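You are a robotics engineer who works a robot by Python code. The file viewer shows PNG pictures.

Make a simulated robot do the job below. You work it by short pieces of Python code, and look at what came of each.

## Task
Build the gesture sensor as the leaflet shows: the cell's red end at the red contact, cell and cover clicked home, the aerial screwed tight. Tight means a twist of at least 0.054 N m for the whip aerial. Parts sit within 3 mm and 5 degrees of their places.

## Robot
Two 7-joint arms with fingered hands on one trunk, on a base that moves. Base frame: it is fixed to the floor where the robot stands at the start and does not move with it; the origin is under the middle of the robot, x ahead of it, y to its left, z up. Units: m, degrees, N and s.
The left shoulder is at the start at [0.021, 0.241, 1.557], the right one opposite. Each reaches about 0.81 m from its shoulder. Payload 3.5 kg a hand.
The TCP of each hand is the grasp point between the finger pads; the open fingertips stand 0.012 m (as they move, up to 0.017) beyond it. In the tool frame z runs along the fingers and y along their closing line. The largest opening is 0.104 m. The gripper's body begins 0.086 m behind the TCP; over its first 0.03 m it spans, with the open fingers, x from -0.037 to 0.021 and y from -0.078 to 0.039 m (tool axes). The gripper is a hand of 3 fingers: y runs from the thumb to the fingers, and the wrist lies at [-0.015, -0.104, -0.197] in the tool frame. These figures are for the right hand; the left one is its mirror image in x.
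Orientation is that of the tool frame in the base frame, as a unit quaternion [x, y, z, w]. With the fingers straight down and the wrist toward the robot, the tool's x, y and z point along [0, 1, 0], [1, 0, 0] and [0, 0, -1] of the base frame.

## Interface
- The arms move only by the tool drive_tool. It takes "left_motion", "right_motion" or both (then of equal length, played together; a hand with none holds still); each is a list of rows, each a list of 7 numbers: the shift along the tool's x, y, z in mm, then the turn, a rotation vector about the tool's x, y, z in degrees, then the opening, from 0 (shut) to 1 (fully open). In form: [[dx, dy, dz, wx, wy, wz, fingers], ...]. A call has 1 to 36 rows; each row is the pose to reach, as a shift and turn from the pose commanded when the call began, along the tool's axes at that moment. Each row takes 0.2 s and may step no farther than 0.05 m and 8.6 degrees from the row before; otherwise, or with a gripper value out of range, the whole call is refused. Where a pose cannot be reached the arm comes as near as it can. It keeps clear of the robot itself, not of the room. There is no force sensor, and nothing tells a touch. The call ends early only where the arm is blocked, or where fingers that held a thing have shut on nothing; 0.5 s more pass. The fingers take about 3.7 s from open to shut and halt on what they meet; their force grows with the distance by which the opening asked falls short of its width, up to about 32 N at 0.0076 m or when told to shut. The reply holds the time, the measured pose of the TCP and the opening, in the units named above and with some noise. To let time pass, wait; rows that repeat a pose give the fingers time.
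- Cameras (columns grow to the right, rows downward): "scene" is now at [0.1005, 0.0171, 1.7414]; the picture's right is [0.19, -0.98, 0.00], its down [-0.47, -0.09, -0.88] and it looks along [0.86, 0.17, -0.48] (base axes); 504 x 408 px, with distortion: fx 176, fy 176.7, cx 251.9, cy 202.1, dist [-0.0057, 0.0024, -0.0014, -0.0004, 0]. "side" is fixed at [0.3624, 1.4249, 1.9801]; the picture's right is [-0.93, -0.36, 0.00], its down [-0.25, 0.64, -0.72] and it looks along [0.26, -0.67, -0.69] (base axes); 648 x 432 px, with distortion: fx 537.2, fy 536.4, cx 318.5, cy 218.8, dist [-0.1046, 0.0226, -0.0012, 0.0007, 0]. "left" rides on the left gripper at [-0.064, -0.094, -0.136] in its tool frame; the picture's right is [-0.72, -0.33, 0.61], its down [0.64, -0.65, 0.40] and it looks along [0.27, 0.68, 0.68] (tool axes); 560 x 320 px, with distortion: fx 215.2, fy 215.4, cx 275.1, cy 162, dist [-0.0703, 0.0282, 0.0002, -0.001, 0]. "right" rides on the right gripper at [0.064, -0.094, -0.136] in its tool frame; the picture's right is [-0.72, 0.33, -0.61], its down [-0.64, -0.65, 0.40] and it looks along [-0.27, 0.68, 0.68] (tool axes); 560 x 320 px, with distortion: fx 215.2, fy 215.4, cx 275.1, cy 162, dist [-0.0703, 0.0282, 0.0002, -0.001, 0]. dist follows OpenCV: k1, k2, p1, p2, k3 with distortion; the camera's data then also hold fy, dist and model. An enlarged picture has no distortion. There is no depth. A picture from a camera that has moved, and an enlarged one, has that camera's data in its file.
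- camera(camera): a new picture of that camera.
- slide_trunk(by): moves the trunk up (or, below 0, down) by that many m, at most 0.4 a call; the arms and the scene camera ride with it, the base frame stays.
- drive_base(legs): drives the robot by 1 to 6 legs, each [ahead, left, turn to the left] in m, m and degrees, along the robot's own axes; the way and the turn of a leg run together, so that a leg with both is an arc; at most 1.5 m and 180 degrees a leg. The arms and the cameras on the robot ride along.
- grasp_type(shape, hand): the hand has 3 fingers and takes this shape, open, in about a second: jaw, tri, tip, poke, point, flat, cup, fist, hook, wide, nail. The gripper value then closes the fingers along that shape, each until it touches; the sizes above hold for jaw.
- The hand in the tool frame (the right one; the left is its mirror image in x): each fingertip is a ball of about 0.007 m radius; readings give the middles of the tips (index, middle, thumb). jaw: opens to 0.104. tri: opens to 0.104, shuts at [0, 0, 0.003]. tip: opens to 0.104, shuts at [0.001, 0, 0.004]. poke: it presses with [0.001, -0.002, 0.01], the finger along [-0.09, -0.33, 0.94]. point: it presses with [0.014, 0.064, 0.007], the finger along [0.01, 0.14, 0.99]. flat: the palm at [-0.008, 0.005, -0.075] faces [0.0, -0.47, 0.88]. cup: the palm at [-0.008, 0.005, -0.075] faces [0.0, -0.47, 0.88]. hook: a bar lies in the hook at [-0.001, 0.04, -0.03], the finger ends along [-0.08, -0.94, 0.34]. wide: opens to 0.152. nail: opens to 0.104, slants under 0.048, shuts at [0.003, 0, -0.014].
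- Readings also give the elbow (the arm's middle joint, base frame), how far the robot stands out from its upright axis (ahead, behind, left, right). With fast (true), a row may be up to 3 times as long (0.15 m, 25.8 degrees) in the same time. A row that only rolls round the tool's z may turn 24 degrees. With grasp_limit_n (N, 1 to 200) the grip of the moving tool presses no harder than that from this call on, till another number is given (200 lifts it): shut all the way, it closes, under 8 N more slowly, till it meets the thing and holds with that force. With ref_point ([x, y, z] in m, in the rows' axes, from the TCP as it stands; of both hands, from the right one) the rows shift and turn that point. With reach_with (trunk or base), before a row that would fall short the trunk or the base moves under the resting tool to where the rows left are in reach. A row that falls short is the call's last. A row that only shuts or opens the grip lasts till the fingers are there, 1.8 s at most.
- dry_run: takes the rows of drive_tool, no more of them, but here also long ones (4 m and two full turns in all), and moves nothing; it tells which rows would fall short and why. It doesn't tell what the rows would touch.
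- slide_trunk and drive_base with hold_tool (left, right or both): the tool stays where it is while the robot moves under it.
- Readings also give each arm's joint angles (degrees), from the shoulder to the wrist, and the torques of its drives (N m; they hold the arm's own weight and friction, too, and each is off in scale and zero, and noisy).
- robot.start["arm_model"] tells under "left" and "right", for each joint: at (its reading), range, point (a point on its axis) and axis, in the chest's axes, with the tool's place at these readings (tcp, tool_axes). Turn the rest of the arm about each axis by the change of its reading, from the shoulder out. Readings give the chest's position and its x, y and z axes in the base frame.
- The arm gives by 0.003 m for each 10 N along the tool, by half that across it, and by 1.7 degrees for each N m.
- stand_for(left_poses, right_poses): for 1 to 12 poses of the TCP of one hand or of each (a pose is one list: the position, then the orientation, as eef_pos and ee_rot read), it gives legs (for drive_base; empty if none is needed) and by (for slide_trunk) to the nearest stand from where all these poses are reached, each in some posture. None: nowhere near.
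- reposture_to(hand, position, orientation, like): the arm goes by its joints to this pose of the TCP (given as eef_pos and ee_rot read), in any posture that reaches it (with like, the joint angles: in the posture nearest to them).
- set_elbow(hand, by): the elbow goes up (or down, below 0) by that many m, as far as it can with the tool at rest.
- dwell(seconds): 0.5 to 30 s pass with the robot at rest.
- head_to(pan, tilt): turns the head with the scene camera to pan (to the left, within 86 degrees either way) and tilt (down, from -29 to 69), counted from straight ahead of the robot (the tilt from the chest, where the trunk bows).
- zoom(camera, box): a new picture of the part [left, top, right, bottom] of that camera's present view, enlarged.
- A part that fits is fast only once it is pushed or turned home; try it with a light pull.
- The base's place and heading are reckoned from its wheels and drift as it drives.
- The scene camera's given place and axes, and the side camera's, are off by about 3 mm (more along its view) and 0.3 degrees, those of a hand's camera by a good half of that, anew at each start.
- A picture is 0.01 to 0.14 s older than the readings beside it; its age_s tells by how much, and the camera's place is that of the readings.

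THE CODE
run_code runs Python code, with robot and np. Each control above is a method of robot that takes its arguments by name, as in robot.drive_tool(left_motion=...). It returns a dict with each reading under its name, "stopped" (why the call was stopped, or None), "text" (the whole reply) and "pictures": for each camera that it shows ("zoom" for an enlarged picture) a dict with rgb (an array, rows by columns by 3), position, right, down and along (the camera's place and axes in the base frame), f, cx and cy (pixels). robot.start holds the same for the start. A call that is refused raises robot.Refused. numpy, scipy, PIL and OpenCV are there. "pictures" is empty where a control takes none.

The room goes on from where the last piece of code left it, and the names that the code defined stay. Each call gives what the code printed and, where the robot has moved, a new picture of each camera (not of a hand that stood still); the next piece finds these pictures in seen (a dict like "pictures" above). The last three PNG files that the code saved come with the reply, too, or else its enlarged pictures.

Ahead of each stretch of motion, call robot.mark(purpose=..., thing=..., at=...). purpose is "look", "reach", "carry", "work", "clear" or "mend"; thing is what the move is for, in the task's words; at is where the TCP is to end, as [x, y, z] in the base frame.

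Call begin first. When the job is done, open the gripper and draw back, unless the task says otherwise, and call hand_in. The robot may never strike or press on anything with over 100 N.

Request:
begin()

```text
The code runs in /workdir/runs/start0.
time_s: 0.0
left_eef_pos: [0.3627, 0.3099, 1.0303]
left_ee_rot: [0.707, 0.707, 0.0, 0.0]
left_width: 0.1033
left_shape: jaw
left_fingertips: [[-0.0057, 0.0572, 0.0026], [0.0115, 0.0593, 0.004], [-0.0001, -0.0582, 0.0025]]
left_joint angles: [-12.9, 23.5, -5.4, 100.3, 14.2, -48.1, 12.1]
left_joint torques: [3.78, 3.4, 2.57, 5.88, 0.03, 0.64, -0.03]
left_elbow: [-0.0132, 0.3552, 1.2816]
right_eef_pos: [0.5629, -0.0634, 1.129]
right_ee_rot: [0.707, 0.708, 0.0, 0.0]
right_width: 0.1037
right_shape: jaw
right_fingertips: [[0.0061, 0.0577, 0.0029], [-0.0111, 0.0596, 0.0035], [0.0, -0.0591, 0.0024]]
right_joint angles: [47.4, 9.0, -61.3, 64.6, 15.0, -62.5, 53.8]
right_joint torques: [15.09, -1.7, 2.63, 3.0, -0.17, 0.37, -0.16]
right_elbow: [0.2481, -0.2622, 1.3641]
trunk travel left (down, up): [-0.651, 0.103]
robot x, y, heading: [0.0013, -0.0036, 0.2]
stands out: [0.64, 0.24, 0.422, 0.34]
chest position: [0.001, 0.0006, 1.5569]
chest axes: [[1.0, 0.0, -0.0022], [0.0, 1.0, 0.0], [0.0022, 0.0, 1.0]]
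head pan, tilt: [10.9, 28.5]
at 0 s; pictures: scene, right, left, side
```

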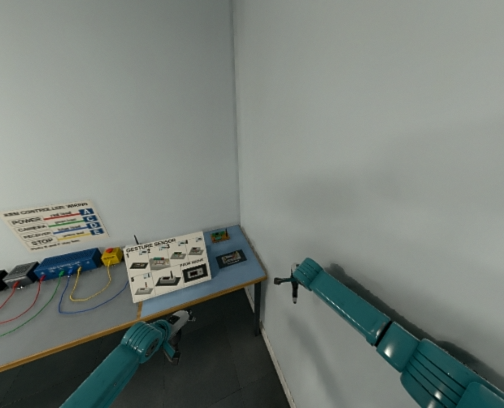

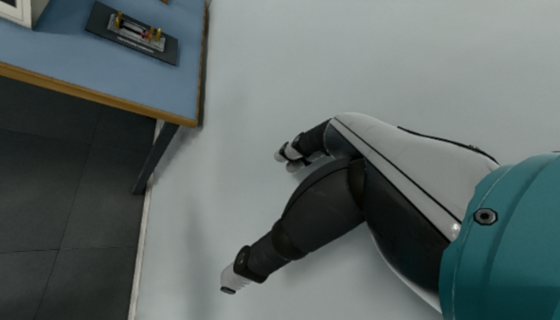

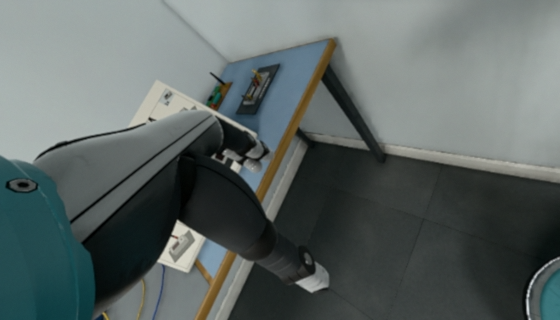

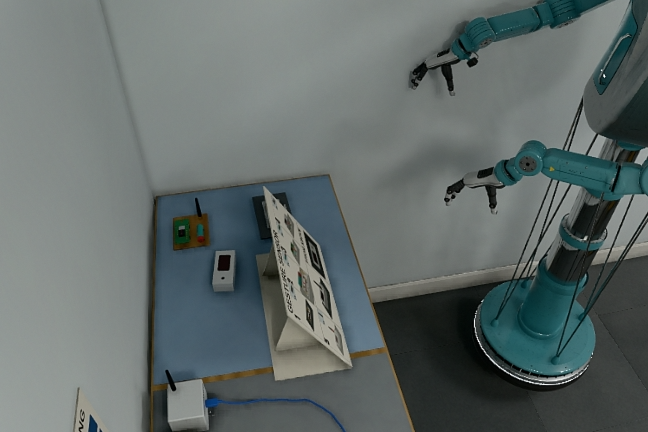

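```python
from PIL import Image
import cv2
print(robot.start.keys())
print(robot.start['arm_model'])
def Z(cam, box, name=None):
    r = robot.zoom(camera=cam, box=box)
    p = r['pictures']['zoom']
    if name: Image.fromarray(p['rgb']).save(name)
    return p
p=Z('scene',[118,226,218,306],'a.png')
print(p['rgb'].shape, {k:v for k,v in p.items() if k!='rgb'})
p2=Z('scene',[195,220,265,280],'b.png')
p3=Z('side',[160,185,300,300],'c.png')
```

```text
dict_keys(['stopped', 'text', 'time_s', 'left_eef_pos', 'left_ee_rot', 'left_width', 'left_shape', 'left_fingertips', 'left_joint angles', 'left_joint torques', 'left_elbow', 'right_eef_pos', 'right_ee_rot', 'right_width', 'right_shape', 'right_fingertips', 'right_joint angles', 'right_joint torques', 'right_elbow', 'trunk travel left (down, up)', 'robot x, y, heading', 'stands out', 'chest position', 'chest axes', 'head pan, tilt', 'pictures', 'arm_model'])
{'left': {'at': [-12.91, 23.45, -5.39, 100.35, 14.2, -48.06, 12.13], 'range': [[-66.0, 170.0], [-23.0, 147.0], [-147.0, 147.0], [2.0, 144.0], [-164.0, 164.0], [-115.0, 115.0], [-172.0, 172.0]], 'point': [[0.02, 0.1735, 0.0], [0.02, 0.2405, 0.0], [0.0015, 0.2765, -0.0809], [-0.0142, 0.3581, -0.2771], [0.0726, 0.355, -0.3121], [0.2587, 0.3254, -0.3299], [0.2919, 0.3254, -0.3738]], 'axis': [[0.0, -1.0, 0.0], [0.9747, 0.0, -0.2233], [0.2049, -0.398, 0.8942], [-0.18, -0.9133, -0.3652], [-0.9832, 0.1562, 0.094], [-0.1675, -0.9777, -0.1269], [-0.6035, -0.0001, 0.7973]], 'slides': [False, False, False, False, False, False, False], 'tcp': [0.3636, 0.3103, -0.5269], 'tool_axes': [[0.0, 1.0, 0.0001], [1.0, 0.0, 0.0022], [0.0022, 0.0001, -1.0]]}, 'right': {'at': [47.36, 9.01, -61.3, 64.59, 15.02, -62.48, 53.77], 'range': [[-66.0, 170.0], [-23.0, 147.0], [-147.0, 147.0], [2.0, 144.0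], [-164.0, 164.0], [-115.0, 115.0], [-172.0, 172.0]], 'point': [[0.02, -0.1735, 0.0], [0.02, -0.2405, 0.0], [0.0857, -0.2547, -0.0605], [0.2514, -0.2629, -0.1943], [0.3271, -0.2139, -0.2195], [0.459, -0.0785, -0.2293], [0.4922, -0.0785, -0.2732]], 'axis': [[0.0, -1.0, 0.0], [-0.6773, 0.0, -0.7357], [0.7266, -0.1567, -0.669], [0.5388, -0.4743, 0.6962], [0.6969, 0.7153, -0.0519], [0.643, -0.5911, 0.4869], [0.6037, -0.0001, -0.7972]], 'slides': [False, False, False, False, False, False, False], 'tcp': [0.5639, -0.0634, -0.4263], 'tool_axes': [[0.0001, 1.0, 0.0], [1.0, -0.0001, 0.0023], [0.0023, 0.0, -1.0]]}}
(408, 504, 3) {'position': array([0.1005, 0.0171, 1.7414]), 'right': array([ 0.1889, -0.982 ,  0.    ]), 'down': array([-0.4685, -0.0901, -0.8789]), 'along': array([ 0.863 ,  0.166 , -0.4771]), 'f': 882.3, 'cx': 673.8, 'cy': -116.5, 'age_s': 0.049}
at 0 s; pictures: a.png, b.png, c.png
```

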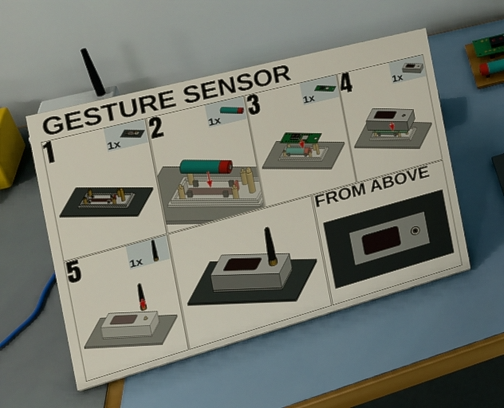

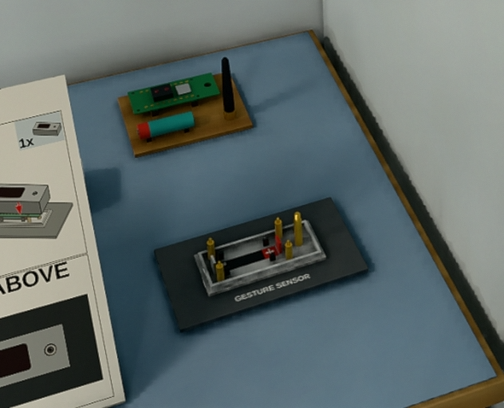

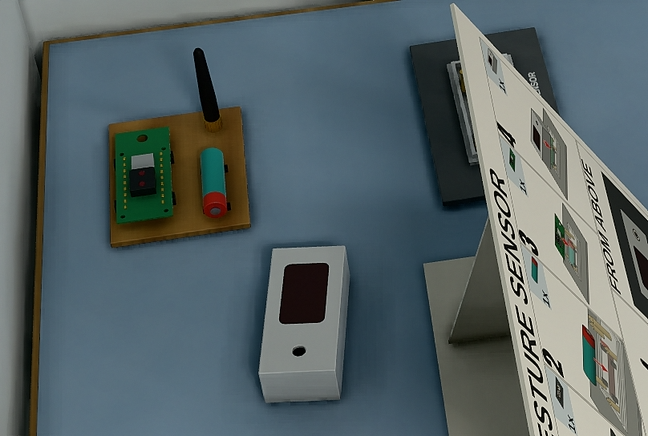

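```python
p=Z('scene',[145,240,180,275],'a.png')
p2=Z('scene',[165,234,205,266],'b.png')
p3=Z('scene',[213,243,250,273],'c.png')
```

```text
at 0 s; pictures: a.png, b.png, c.png
```

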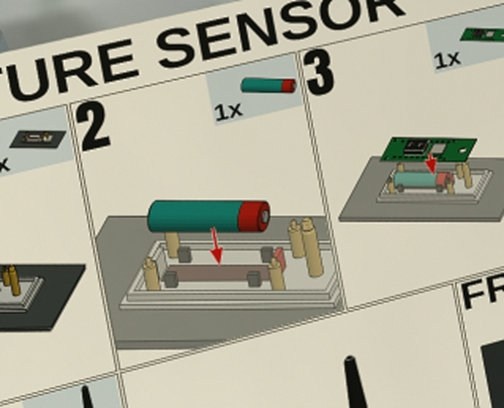

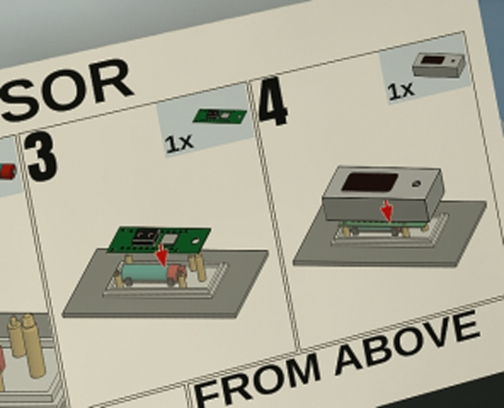

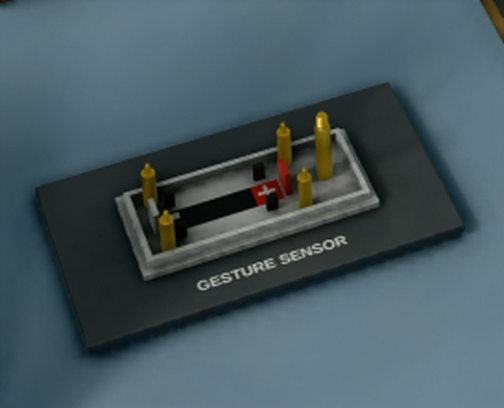

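```python
from scipy.spatial.transform import Rotation as Rot
def ray(p,u,v):
    if 'dist' in p and p['dist'] is not None:
        K=np.array([[p['f'],0,p['cx']],[0,p.get('fy',p['f']),p['cy']],[0,0,1]])
        x,y=cv2.undistortPoints(np.array([[[u,v]]],float),K,np.array(p['dist'],float))[0,0]
    else:
        x=(u-p['cx'])/p['f']; y=(v-p['cy'])/p.get('fy',p['f'])
    d=x*np.array(p['right'])+y*np.array(p['down'])+np.array(p['along'])
    return np.array(p['position'],float), d/np.linalg.norm(d)
def onz(p,u,v,z):
    o,d=ray(p,u,v); return o+d*(z-o[2])/d[2]
def tri(*obs):
    A=np.zeros((3,3));b=np.zeros(3);rs=[]
    for p,u,v in obs:
        o,d=ray(p,u,v);M=np.eye(3)-np.outer(d,d);A+=M;b+=M@o;rs.append((o,M))
    X=np.linalg.solve(A,b)
    return X,[float(np.linalg.norm(M@(X-o))) for o,M in rs]
def proj(p,X):
    X=np.atleast_2d(X)-np.array(p['position'])
    c=np.stack([X@p['right'],X@p['down'],X@p['along']],1)
    if 'dist' in p and p['dist'] is not None:
        K=np.array([[p['f'],0,p['cx']],[0,p.get('fy',p['f']),p['cy']],[0,0,1]])
        return cv2.projectPoints(c,np.zeros(3),np.zeros(3),K,np.array(p['dist'],float))[0][:,0]
    return np.stack([c[:,0]/c[:,2]*p['f']+p['cx'],c[:,1]/c[:,2]*p.get('fy',p['f'])+p['cy']],1)
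def up(p,name,s=2):
    im=Image.fromarray(p['rgb']); im.resize((im.width*s,im.height*s),Image.LANCZOS).save(name)
np.set_printoptions(precision=4,suppress=True,linewidth=150)
sc_base=p3
sc_tray=Z('scene',[207,224,235,247]); up(sc_tray,'a.png')
sd_tray=Z('side',[160,194,244,254]); up(sd_tray,'b.png')
sd_cov=Z('side',[190,245,265,297]); up(sd_cov,'c.png')
print({k:v for k,v in robot.start['pictures']['right'].items() if k!='rgb'})
print(sc_tray['rgb'].shape,sd_tray['rgb'].shape,sd_cov['rgb'].shape)
```

```text
{'position': array([0.4693, 0.0008, 1.2661]), 'right': array([ 0.3263, -0.7198,  0.6129]), 'down': array([-0.6535, -0.6402, -0.4039]), 'along': array([ 0.6831, -0.2686, -0.6791]), 'f': 215.2, 'cx': 275.1, 'cy': 162.0, 'fy': 215.4, 'dist': array([-0.0703,  0.0282,  0.0002, -0.001 ,  0.    ]), 'model': 'radial', 'age_s': 0.035}
(408, 504, 3) (436, 648, 3) (436, 648, 3)
at 0 s; pictures: a.png, b.png, c.png
```

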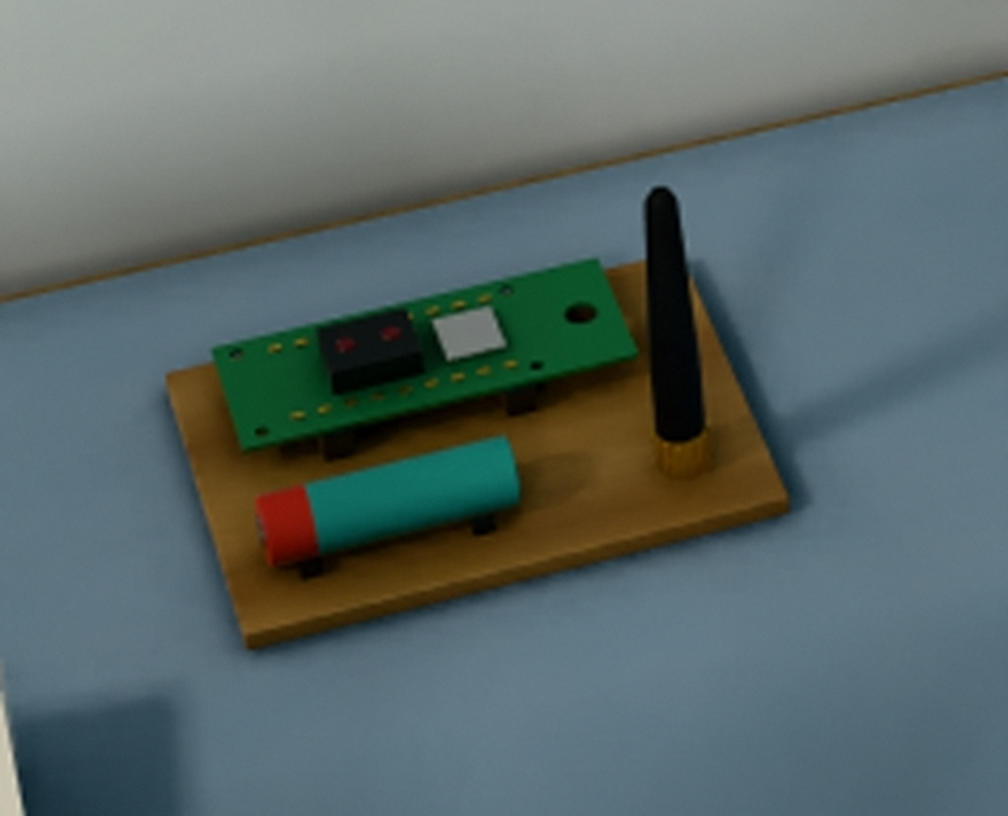

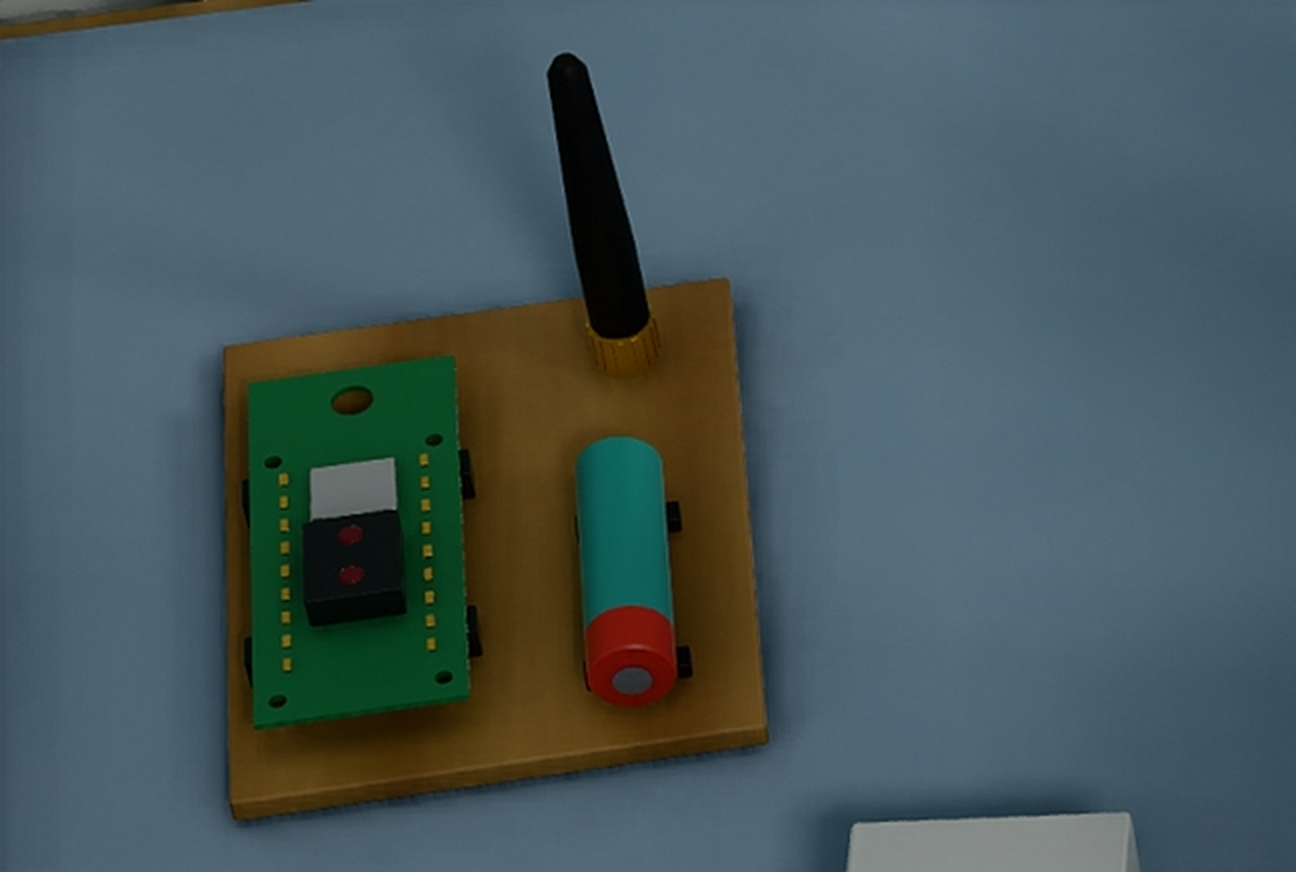

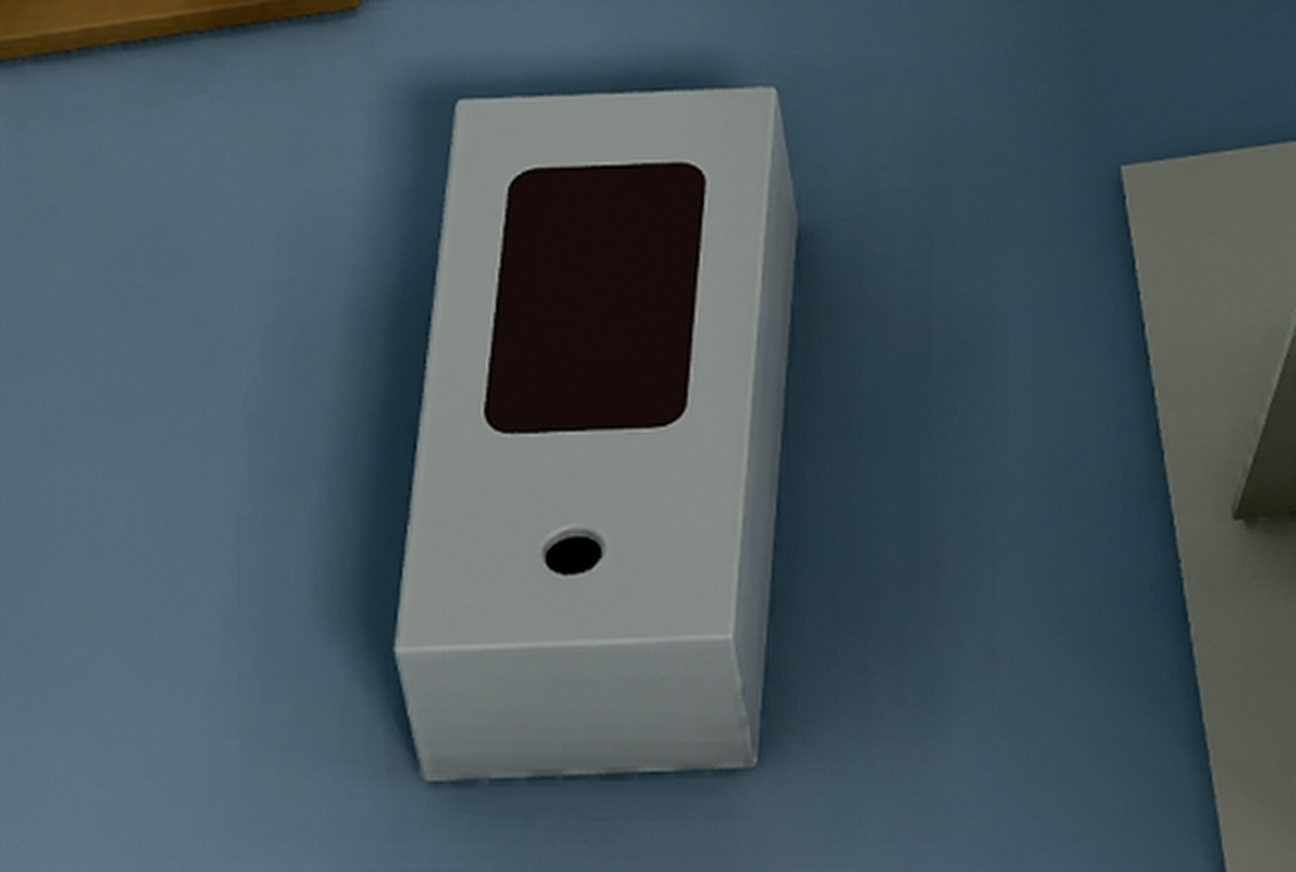

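```python
def H(p,u,v,s=2): return (p,(u+0.5)/s-0.5,(v+0.5)/s-0.5)
pairs={'bighole':((581,313),(352,400)),'h_far_r':((505,289),(273,462)),'h_near_r':((537,366),(434,440)),'h_far_l':((236,353),(277,701)),'h_near_l':((262,431),(444,678)),
'aer_top':((660,194),(567,65)),'tray_nl':((247,637),(766,727)),'tray_nr':((789,498),(728,279)),'tray_fl':((166,374),(231,803)),
'b_nl':((243,447),(469,693)),'b_nr':((637,353),(455,355)),'b_fr':((597,259),(249,382)),'b_fl':((212,347),(254,722))}
for k,(a,b) in pairs.items():
    print(k,*tri(H(sc_tray,*a),H(sd_tray,*b)))
S=robot.start['pictures']
print('table corner near right',tri((S['scene'],267,278),(S['side'],330,175)))
print('table corner far right',tri((S['scene'],239,224.5),(S['side'],154,197)))
print('leaflet top right',tri((S['scene'],203,231),(S['side'],264,186)))
print('leaflet top left',tri((S['scene'],123,248),(S['side'],287,315)))
print('leaflet bottom left',tri((S['scene'],133.5,303),(S['side'],352,366)))
```

```text
bighole [1.1958 0.4683 0.8247] [0.001109635689163465, 0.0011096356891635664]
h_far_r [1.201  0.4913 0.8252] [0.001170412667209188, 0.0011704126672090686]
h_near_r [1.1729 0.4725 0.8246] [0.0010544021457572239, 0.001054402145756776]
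h_far_l [1.1623 0.5514 0.825 ] [0.0013081767707309416, 0.0013081767707308312]
h_near_l [1.1338 0.5329 0.8248] [0.0013982157579257519, 0.0013982157579259607]
aer_top [1.1535 0.427  0.9008] [0.0012617441955266983, 0.0012617441955263171]
tray_nl [1.0708 0.5127 0.8143] [0.0012685105003744327, 0.0012685105003741536]
tray_nr [1.1465 0.3965 0.8145] [0.0010205962210088125, 0.0010205962210088082]
tray_fl [1.1624 0.5721 0.8148] [0.0013256489690209917, 0.001325648969020982]
b_nl [1.1265 0.535  0.8252] [0.001405523464488025, 0.0014055234644879727]
b_nr [1.1824 0.4483 0.825 ] [0.0010997448921783752, 0.0010997448921782583]
b_fr [1.2193 0.4718 0.8246] [0.0008050529613768986, 0.0008050529613763851]
b_fl [1.1633 0.5584 0.8252] [0.0012743033135424384, 0.001274303313542374]
table corner near right (array([0.8498, 0.0632, 0.8009]), [0.0037968036257355667, 0.003796803625735524])
table corner far right (array([1.3641, 0.3798, 0.7991]), [0.00038727239792027326, 0.00038727239791996713])
leaflet top right (array([0.8892, 0.4749, 1.0705]), [0.0026232878032444577, 0.002623287803244634])
leaflet top left (array([0.6662, 0.833 , 1.0727]), [0.0030096654703839908, 0.0030096654703839023])
leaflet bottom left (array([0.5391, 0.7499, 0.8156]), [0.0009578064639274025, 0.000957806463927546])
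at 0 s; pictures: none, as the robot has not moved
```

```python
sd_rob=Z('side',[330,0,648,400]); up(sd_rob,'a.png')
sd_fix=Z('side',[235,180,325,245]); up(sd_fix,'b.png')
r_fix=Z('right',[70,0,200,75]); up(r_fix,'c.png')
print(sd_rob['rgb'].shape)
```

```text
(436, 648, 3)
at 0 s; pictures: a.png, b.png, c.png
```

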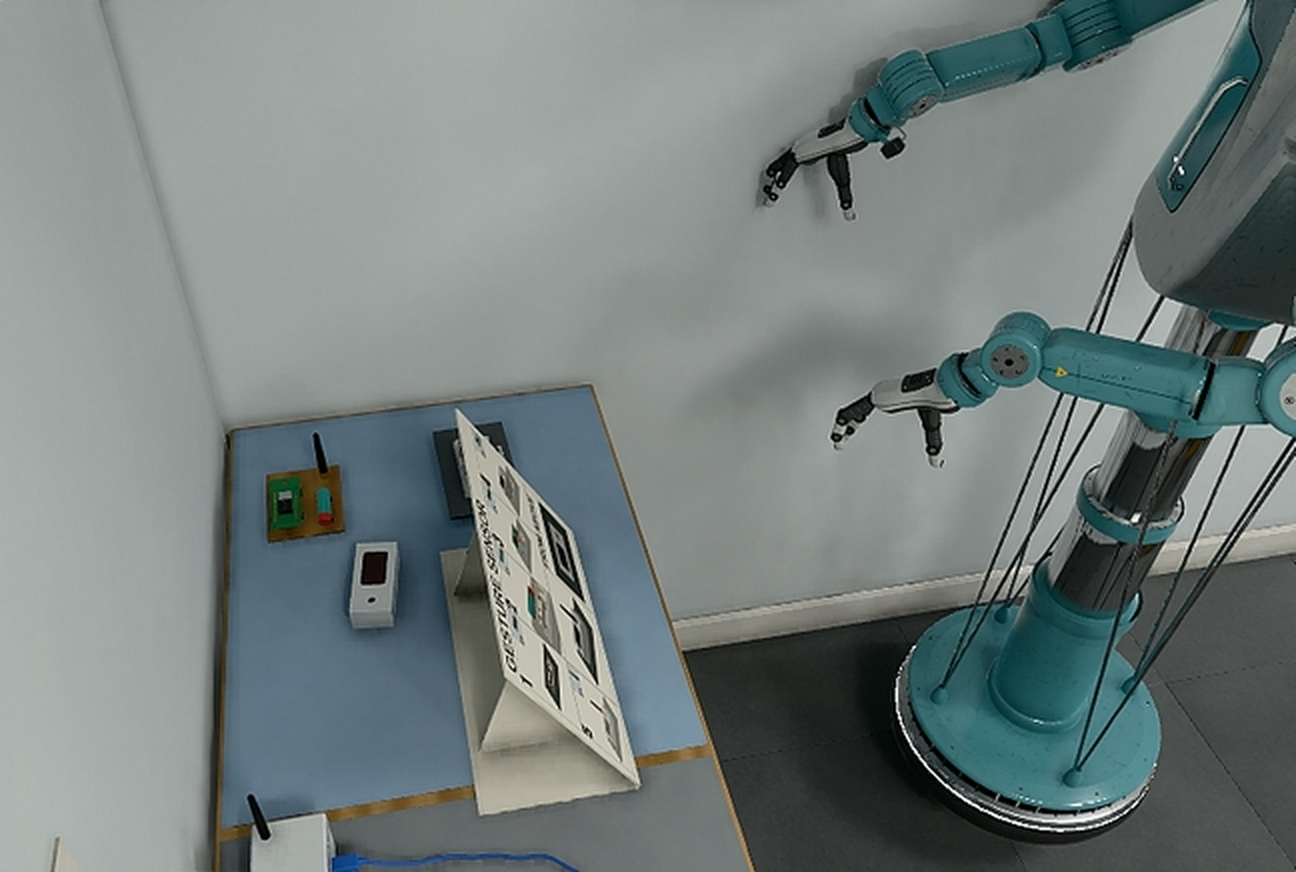

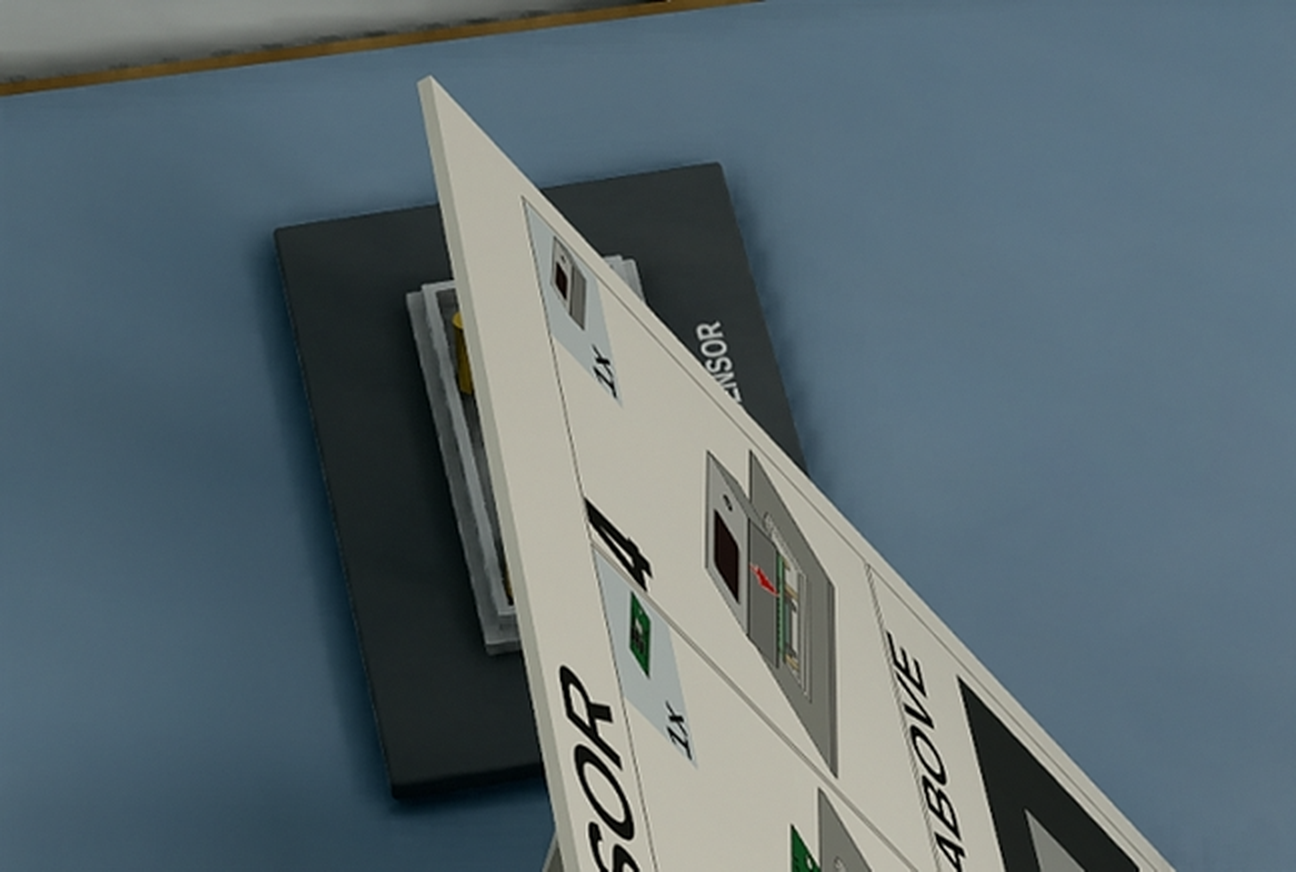

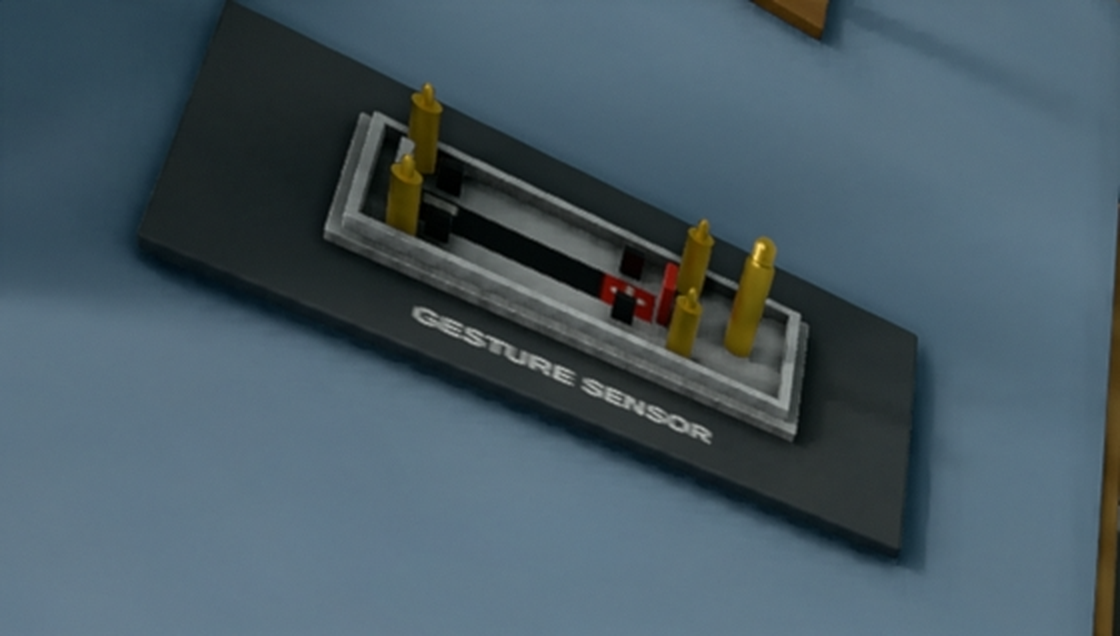

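```python
TH=np.radians(32.0)
Ta=np.array([np.cos(TH),np.sin(TH),0]);Tb=np.array([-np.sin(TH),np.cos(TH),0]);Tz=np.array([0,0,1.])
TM=np.stack([Ta,Tb,Tz],1)
def T(p): return np.asarray(p)@TM
def W(q): return TM@np.asarray(q,float)
for k,obs in {
 'plate_fr':[(sc_base,388,83),H(sd_fix,275,230),H(r_fix,917,337)],
 'plate_nr':[(sc_base,464,226),H(sd_fix,720,162),H(r_fix,901,545)],
 'plate_fl':[(sc_base,35,188),H(sd_fix,390,785),H(r_fix,228,0)],
 'plate_nl':[(sc_base,85,347),H(r_fix,138,236)],
 'p_fl':[(sc_base,148,164),H(r_fix,428,85)],
 'p_nl':[(sc_base,165.5,210),H(r_fix,408,156)],
 'p_fr':[(sc_base,283,123),H(r_fix,704,221)],
 'p_nr':[(sc_base,304.5,168),H(r_fix,692,289)],
 'stud':[(sc_base,321.5,113),H(r_fix,766,239)],
}.items():
    X,e=tri(*obs);print(k,X,T(X),np.round(e,4))
# cover
for zt in (0.805,):
    for uv in ((426,780),(756,766)):
        print('cover bottom',T(onz(*H(sd_cov,*uv),zt)))
for z in (0.835,0.838,0.84):
    print(z,[T(onz(*H(sd_cov,*uv),z)) for uv in ((396,651),(732,637),(776,87),(457,100),(574,550))])
print('table', [T(onz(*H(sd_rob,*uv),0.805)) for uv in ((593,385),(230,430),(712,750),(222,838),(754,871))])
print('wall foot',[T(onz(*H(sd_rob,*uv),0.0)) for uv in ((686,650),(940,609),(1290,552))])
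print('leaflet foot',[T(onz(*H(sd_rob,*uv),0.808)) for uv in ((441,552),(478,813),(638,786))])
X,e=tri((p:=Z('scene',[118,226,218,306]),426,30),H(sd_fix,430,76));print('leaf top right',T(X),e)
print('leaf bottom right',T(onz(p,469,269,0.81)))
for k,(a,b) in pairs.items():
    print(k,T(tri(H(sc_tray,*a),H(sd_tray,*b))[0]))
```

```text
plate_fr [1.0448 0.277  0.8141] [ 1.0329 -0.3187  0.8141] [0.0024 0.0014 0.0037]
plate_nr [0.9531 0.2149 0.8154] [ 0.9222 -0.3228  0.8154] [0.0015 0.0011 0.0026]
plate_fl [0.9358 0.4375 0.8143] [ 1.0254 -0.1249  0.8143] [0.0027 0.0013 0.0039]
plate_nl [0.8484 0.3794 0.8082] [ 0.9205 -0.1279  0.8082] [0.0033 0.0033]
p_fl [0.9357 0.3754 0.8425] [ 0.9925 -0.1774  0.8425] [0.0034 0.0034]
p_nl [0.9089 0.3572 0.8413] [ 0.9601 -0.1787  0.8413] [0.0034 0.0034]
p_fr [0.9799 0.3179 0.839 ] [ 0.9994 -0.2497  0.839 ] [0.0032 0.0032]
p_nr [0.9503 0.298  0.8402] [ 0.9638 -0.2509  0.8402] [0.0033 0.0033]
stud [0.9753 0.2953 0.8548] [ 0.9836 -0.2664  0.8548] [0.003 0.003]
cover bottom [1.1761 0.0463 0.805 ]
cover bottom [1.1216 0.0536 0.805 ]
0.835 [array([1.1768, 0.043 , 0.835 ]), array([1.122 , 0.0502, 0.835 ]), array([ 1.1057, -0.0729,  0.835 ]), array([ 1.161 , -0.0801,  0.835 ]), array([1.1467, 0.0266, 0.835 ])]
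0.838 [array([1.1765, 0.0455, 0.838 ]), array([1.1219, 0.0528, 0.838 ]), array([ 1.1056, -0.07  ,  0.838 ]), array([ 1.1607, -0.0772,  0.838 ]), array([1.1465, 0.0292, 0.838 ])]
0.84 [array([1.1763, 0.0472, 0.84  ]), array([1.1218, 0.0545, 0.84  ]), array([ 1.1055, -0.0681,  0.84  ]), array([ 1.1605, -0.0753,  0.84  ]), array([1.1463, 0.0309, 0.84  ])]
table [array([ 0.7575, -0.4014,  0.805 ]), array([ 1.3516, -0.3969,  0.805 ]), array([0.7551, 0.315 , 0.805 ]), array([1.3373, 0.3234, 0.805 ]), array([0.7518, 0.4738, 0.805 ])]
wall foot [array([ 0.5311, -0.4226,  0.    ]), array([-0.072 , -0.4283,  0.    ]), array([-0.9752, -0.4384,  0.    ])]
leaflet foot [array([ 1.0464, -0.0683,  0.808 ]), array([1.0459, 0.3479, 0.808 ]), array([0.8554, 0.3479, 0.808 ])]
leaf top right [ 1.0055 -0.0666  1.0709] [0.0002818153096417894, 0.0002818153096417758]
leaf bottom right [ 0.8611 -0.0657  0.81  ]
bighole [ 1.2623 -0.2365  0.8247]
h_far_r [ 1.2789 -0.2198  0.8252]
h_near_r [ 1.2451 -0.2209  0.8246]
h_far_l [ 1.2778 -0.1483  0.825 ]
h_near_l [ 1.2439 -0.1489  0.8248]
aer_top [ 1.2045 -0.2491  0.9008]
tray_nl [ 1.1798 -0.1326  0.8143]
tray_nr [ 1.1824 -0.2713  0.8145]
tray_fl [ 1.2889 -0.1308  0.8148]
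b_nl [ 1.2388 -0.1432  0.8252]
b_nr [ 1.2403 -0.2464  0.825 ]
b_fr [ 1.284  -0.246   0.8246]
b_fl [ 1.2824 -0.1429  0.8252]
at 0 s; pictures: 014_zoom.png
```

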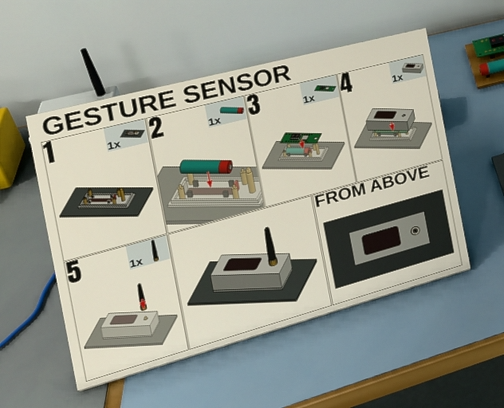

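```python
AM=robot.start['arm_model']
def fk(q,hand='right'):
    m=AM[hand]; R=np.eye(3); t=np.zeros(3); pts=[];axs=[]
    for i in range(7):
        p=np.array(m['point'][i]);a=np.array(m['axis'][i]);a=a/np.linalg.norm(a)
        pts.append(R@p+t);axs.append(R@a)
        th=np.radians(q[i]-m['at'][i]);K=np.array([[0,-a[2],a[1]],[a[2],0,-a[0]],[-a[1],a[0],0]])
        Ri=np.eye(3)+np.sin(th)*K+(1-np.cos(th))*K@K
        t=R@(p-Ri@p)+t;R=R@Ri
    return R@np.array(m['tcp'])+t, R@np.array(m['tool_axes']).T, np.array(pts),np.array(axs)
print(fk([0]*7))
pa=Z('side',[435,120,648,240]); 
im=cv2.resize(pa['rgb'],None,fx=2,fy=2,interpolation=cv2.INTER_CUBIC)
ch=np.array(robot.start['chest position']);CA=np.array(robot.start['chest axes']).T
_,_,pts,axs=fk(robot.start['left_joint angles'],'left')
for i in (3,4,5,6):
    X=ch+CA@pts[i];u=proj(pa,X)[0]*2;d=(X-pa['position'])@pa['along']
    cv2.circle(im,(int(u[0]),int(u[1])),int(2*pa['f']*0.04/d),(255,0,0),1)
Image.fromarray(im).save('a.png')
pb=Z('side',[440,60,648,400])
im=cv2.resize(pb['rgb'],None,fx=2,fy=2,interpolation=cv2.INTER_CUBIC)
for z in np.arange(0,1.4,0.1):
    u=proj(pb,[0,0,z])[0]*2;cv2.circle(im,(int(u[0]),int(u[1])),3,(255,0,0),-1);cv2.putText(im,'%.1f'%z,(int(u[0])+5,int(u[1])),0,0.5,(255,255,0))
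for z,r in ((0.15,0.24),(0.8,0.15),(1.15,0.15)):
    u=proj(pb,[[r*np.cos(t),r*np.sin(t),z] for t in np.linspace(0,6.283,60)])*2
    cv2.polylines(im,[u.astype(np.int32)],True,(255,0,255),1)
Image.fromarray(im).save('b.png')
pc=Z('side',[400,0,560,107]);up(pc,'c.png')
```

```text
(array([-0.0152, -0.2255, -0.8004]), array([[-0.0001,  0.7987, -0.6018],
       [ 1.    , -0.    , -0.0002],
       [-0.0001, -0.6018, -0.7987]]), array([[ 0.02  , -0.1735,  0.    ],
       [ 0.02  , -0.2405,  0.    ],
       [ 0.02  , -0.2405, -0.0904],
       [ 0.0487, -0.2406, -0.3016],
       [ 0.02  , -0.2406, -0.3907],
       [ 0.0201, -0.2406, -0.58  ],
       [ 0.0201, -0.2406, -0.6351]]), array([[ 0.    , -1.    ,  0.    ],
       [-1.    ,  0.    , -0.0001],
       [ 0.0001, -0.0001, -1.    ],
       [-0.    , -1.    ,  0.    ],
       [ 0.0002, -0.0001, -1.    ],
       [ 0.    , -1.    ,  0.0001],
       [ 0.0001, -0.0002, -1.    ]]))
at 0 s; pictures: a.png, b.png, c.png
```

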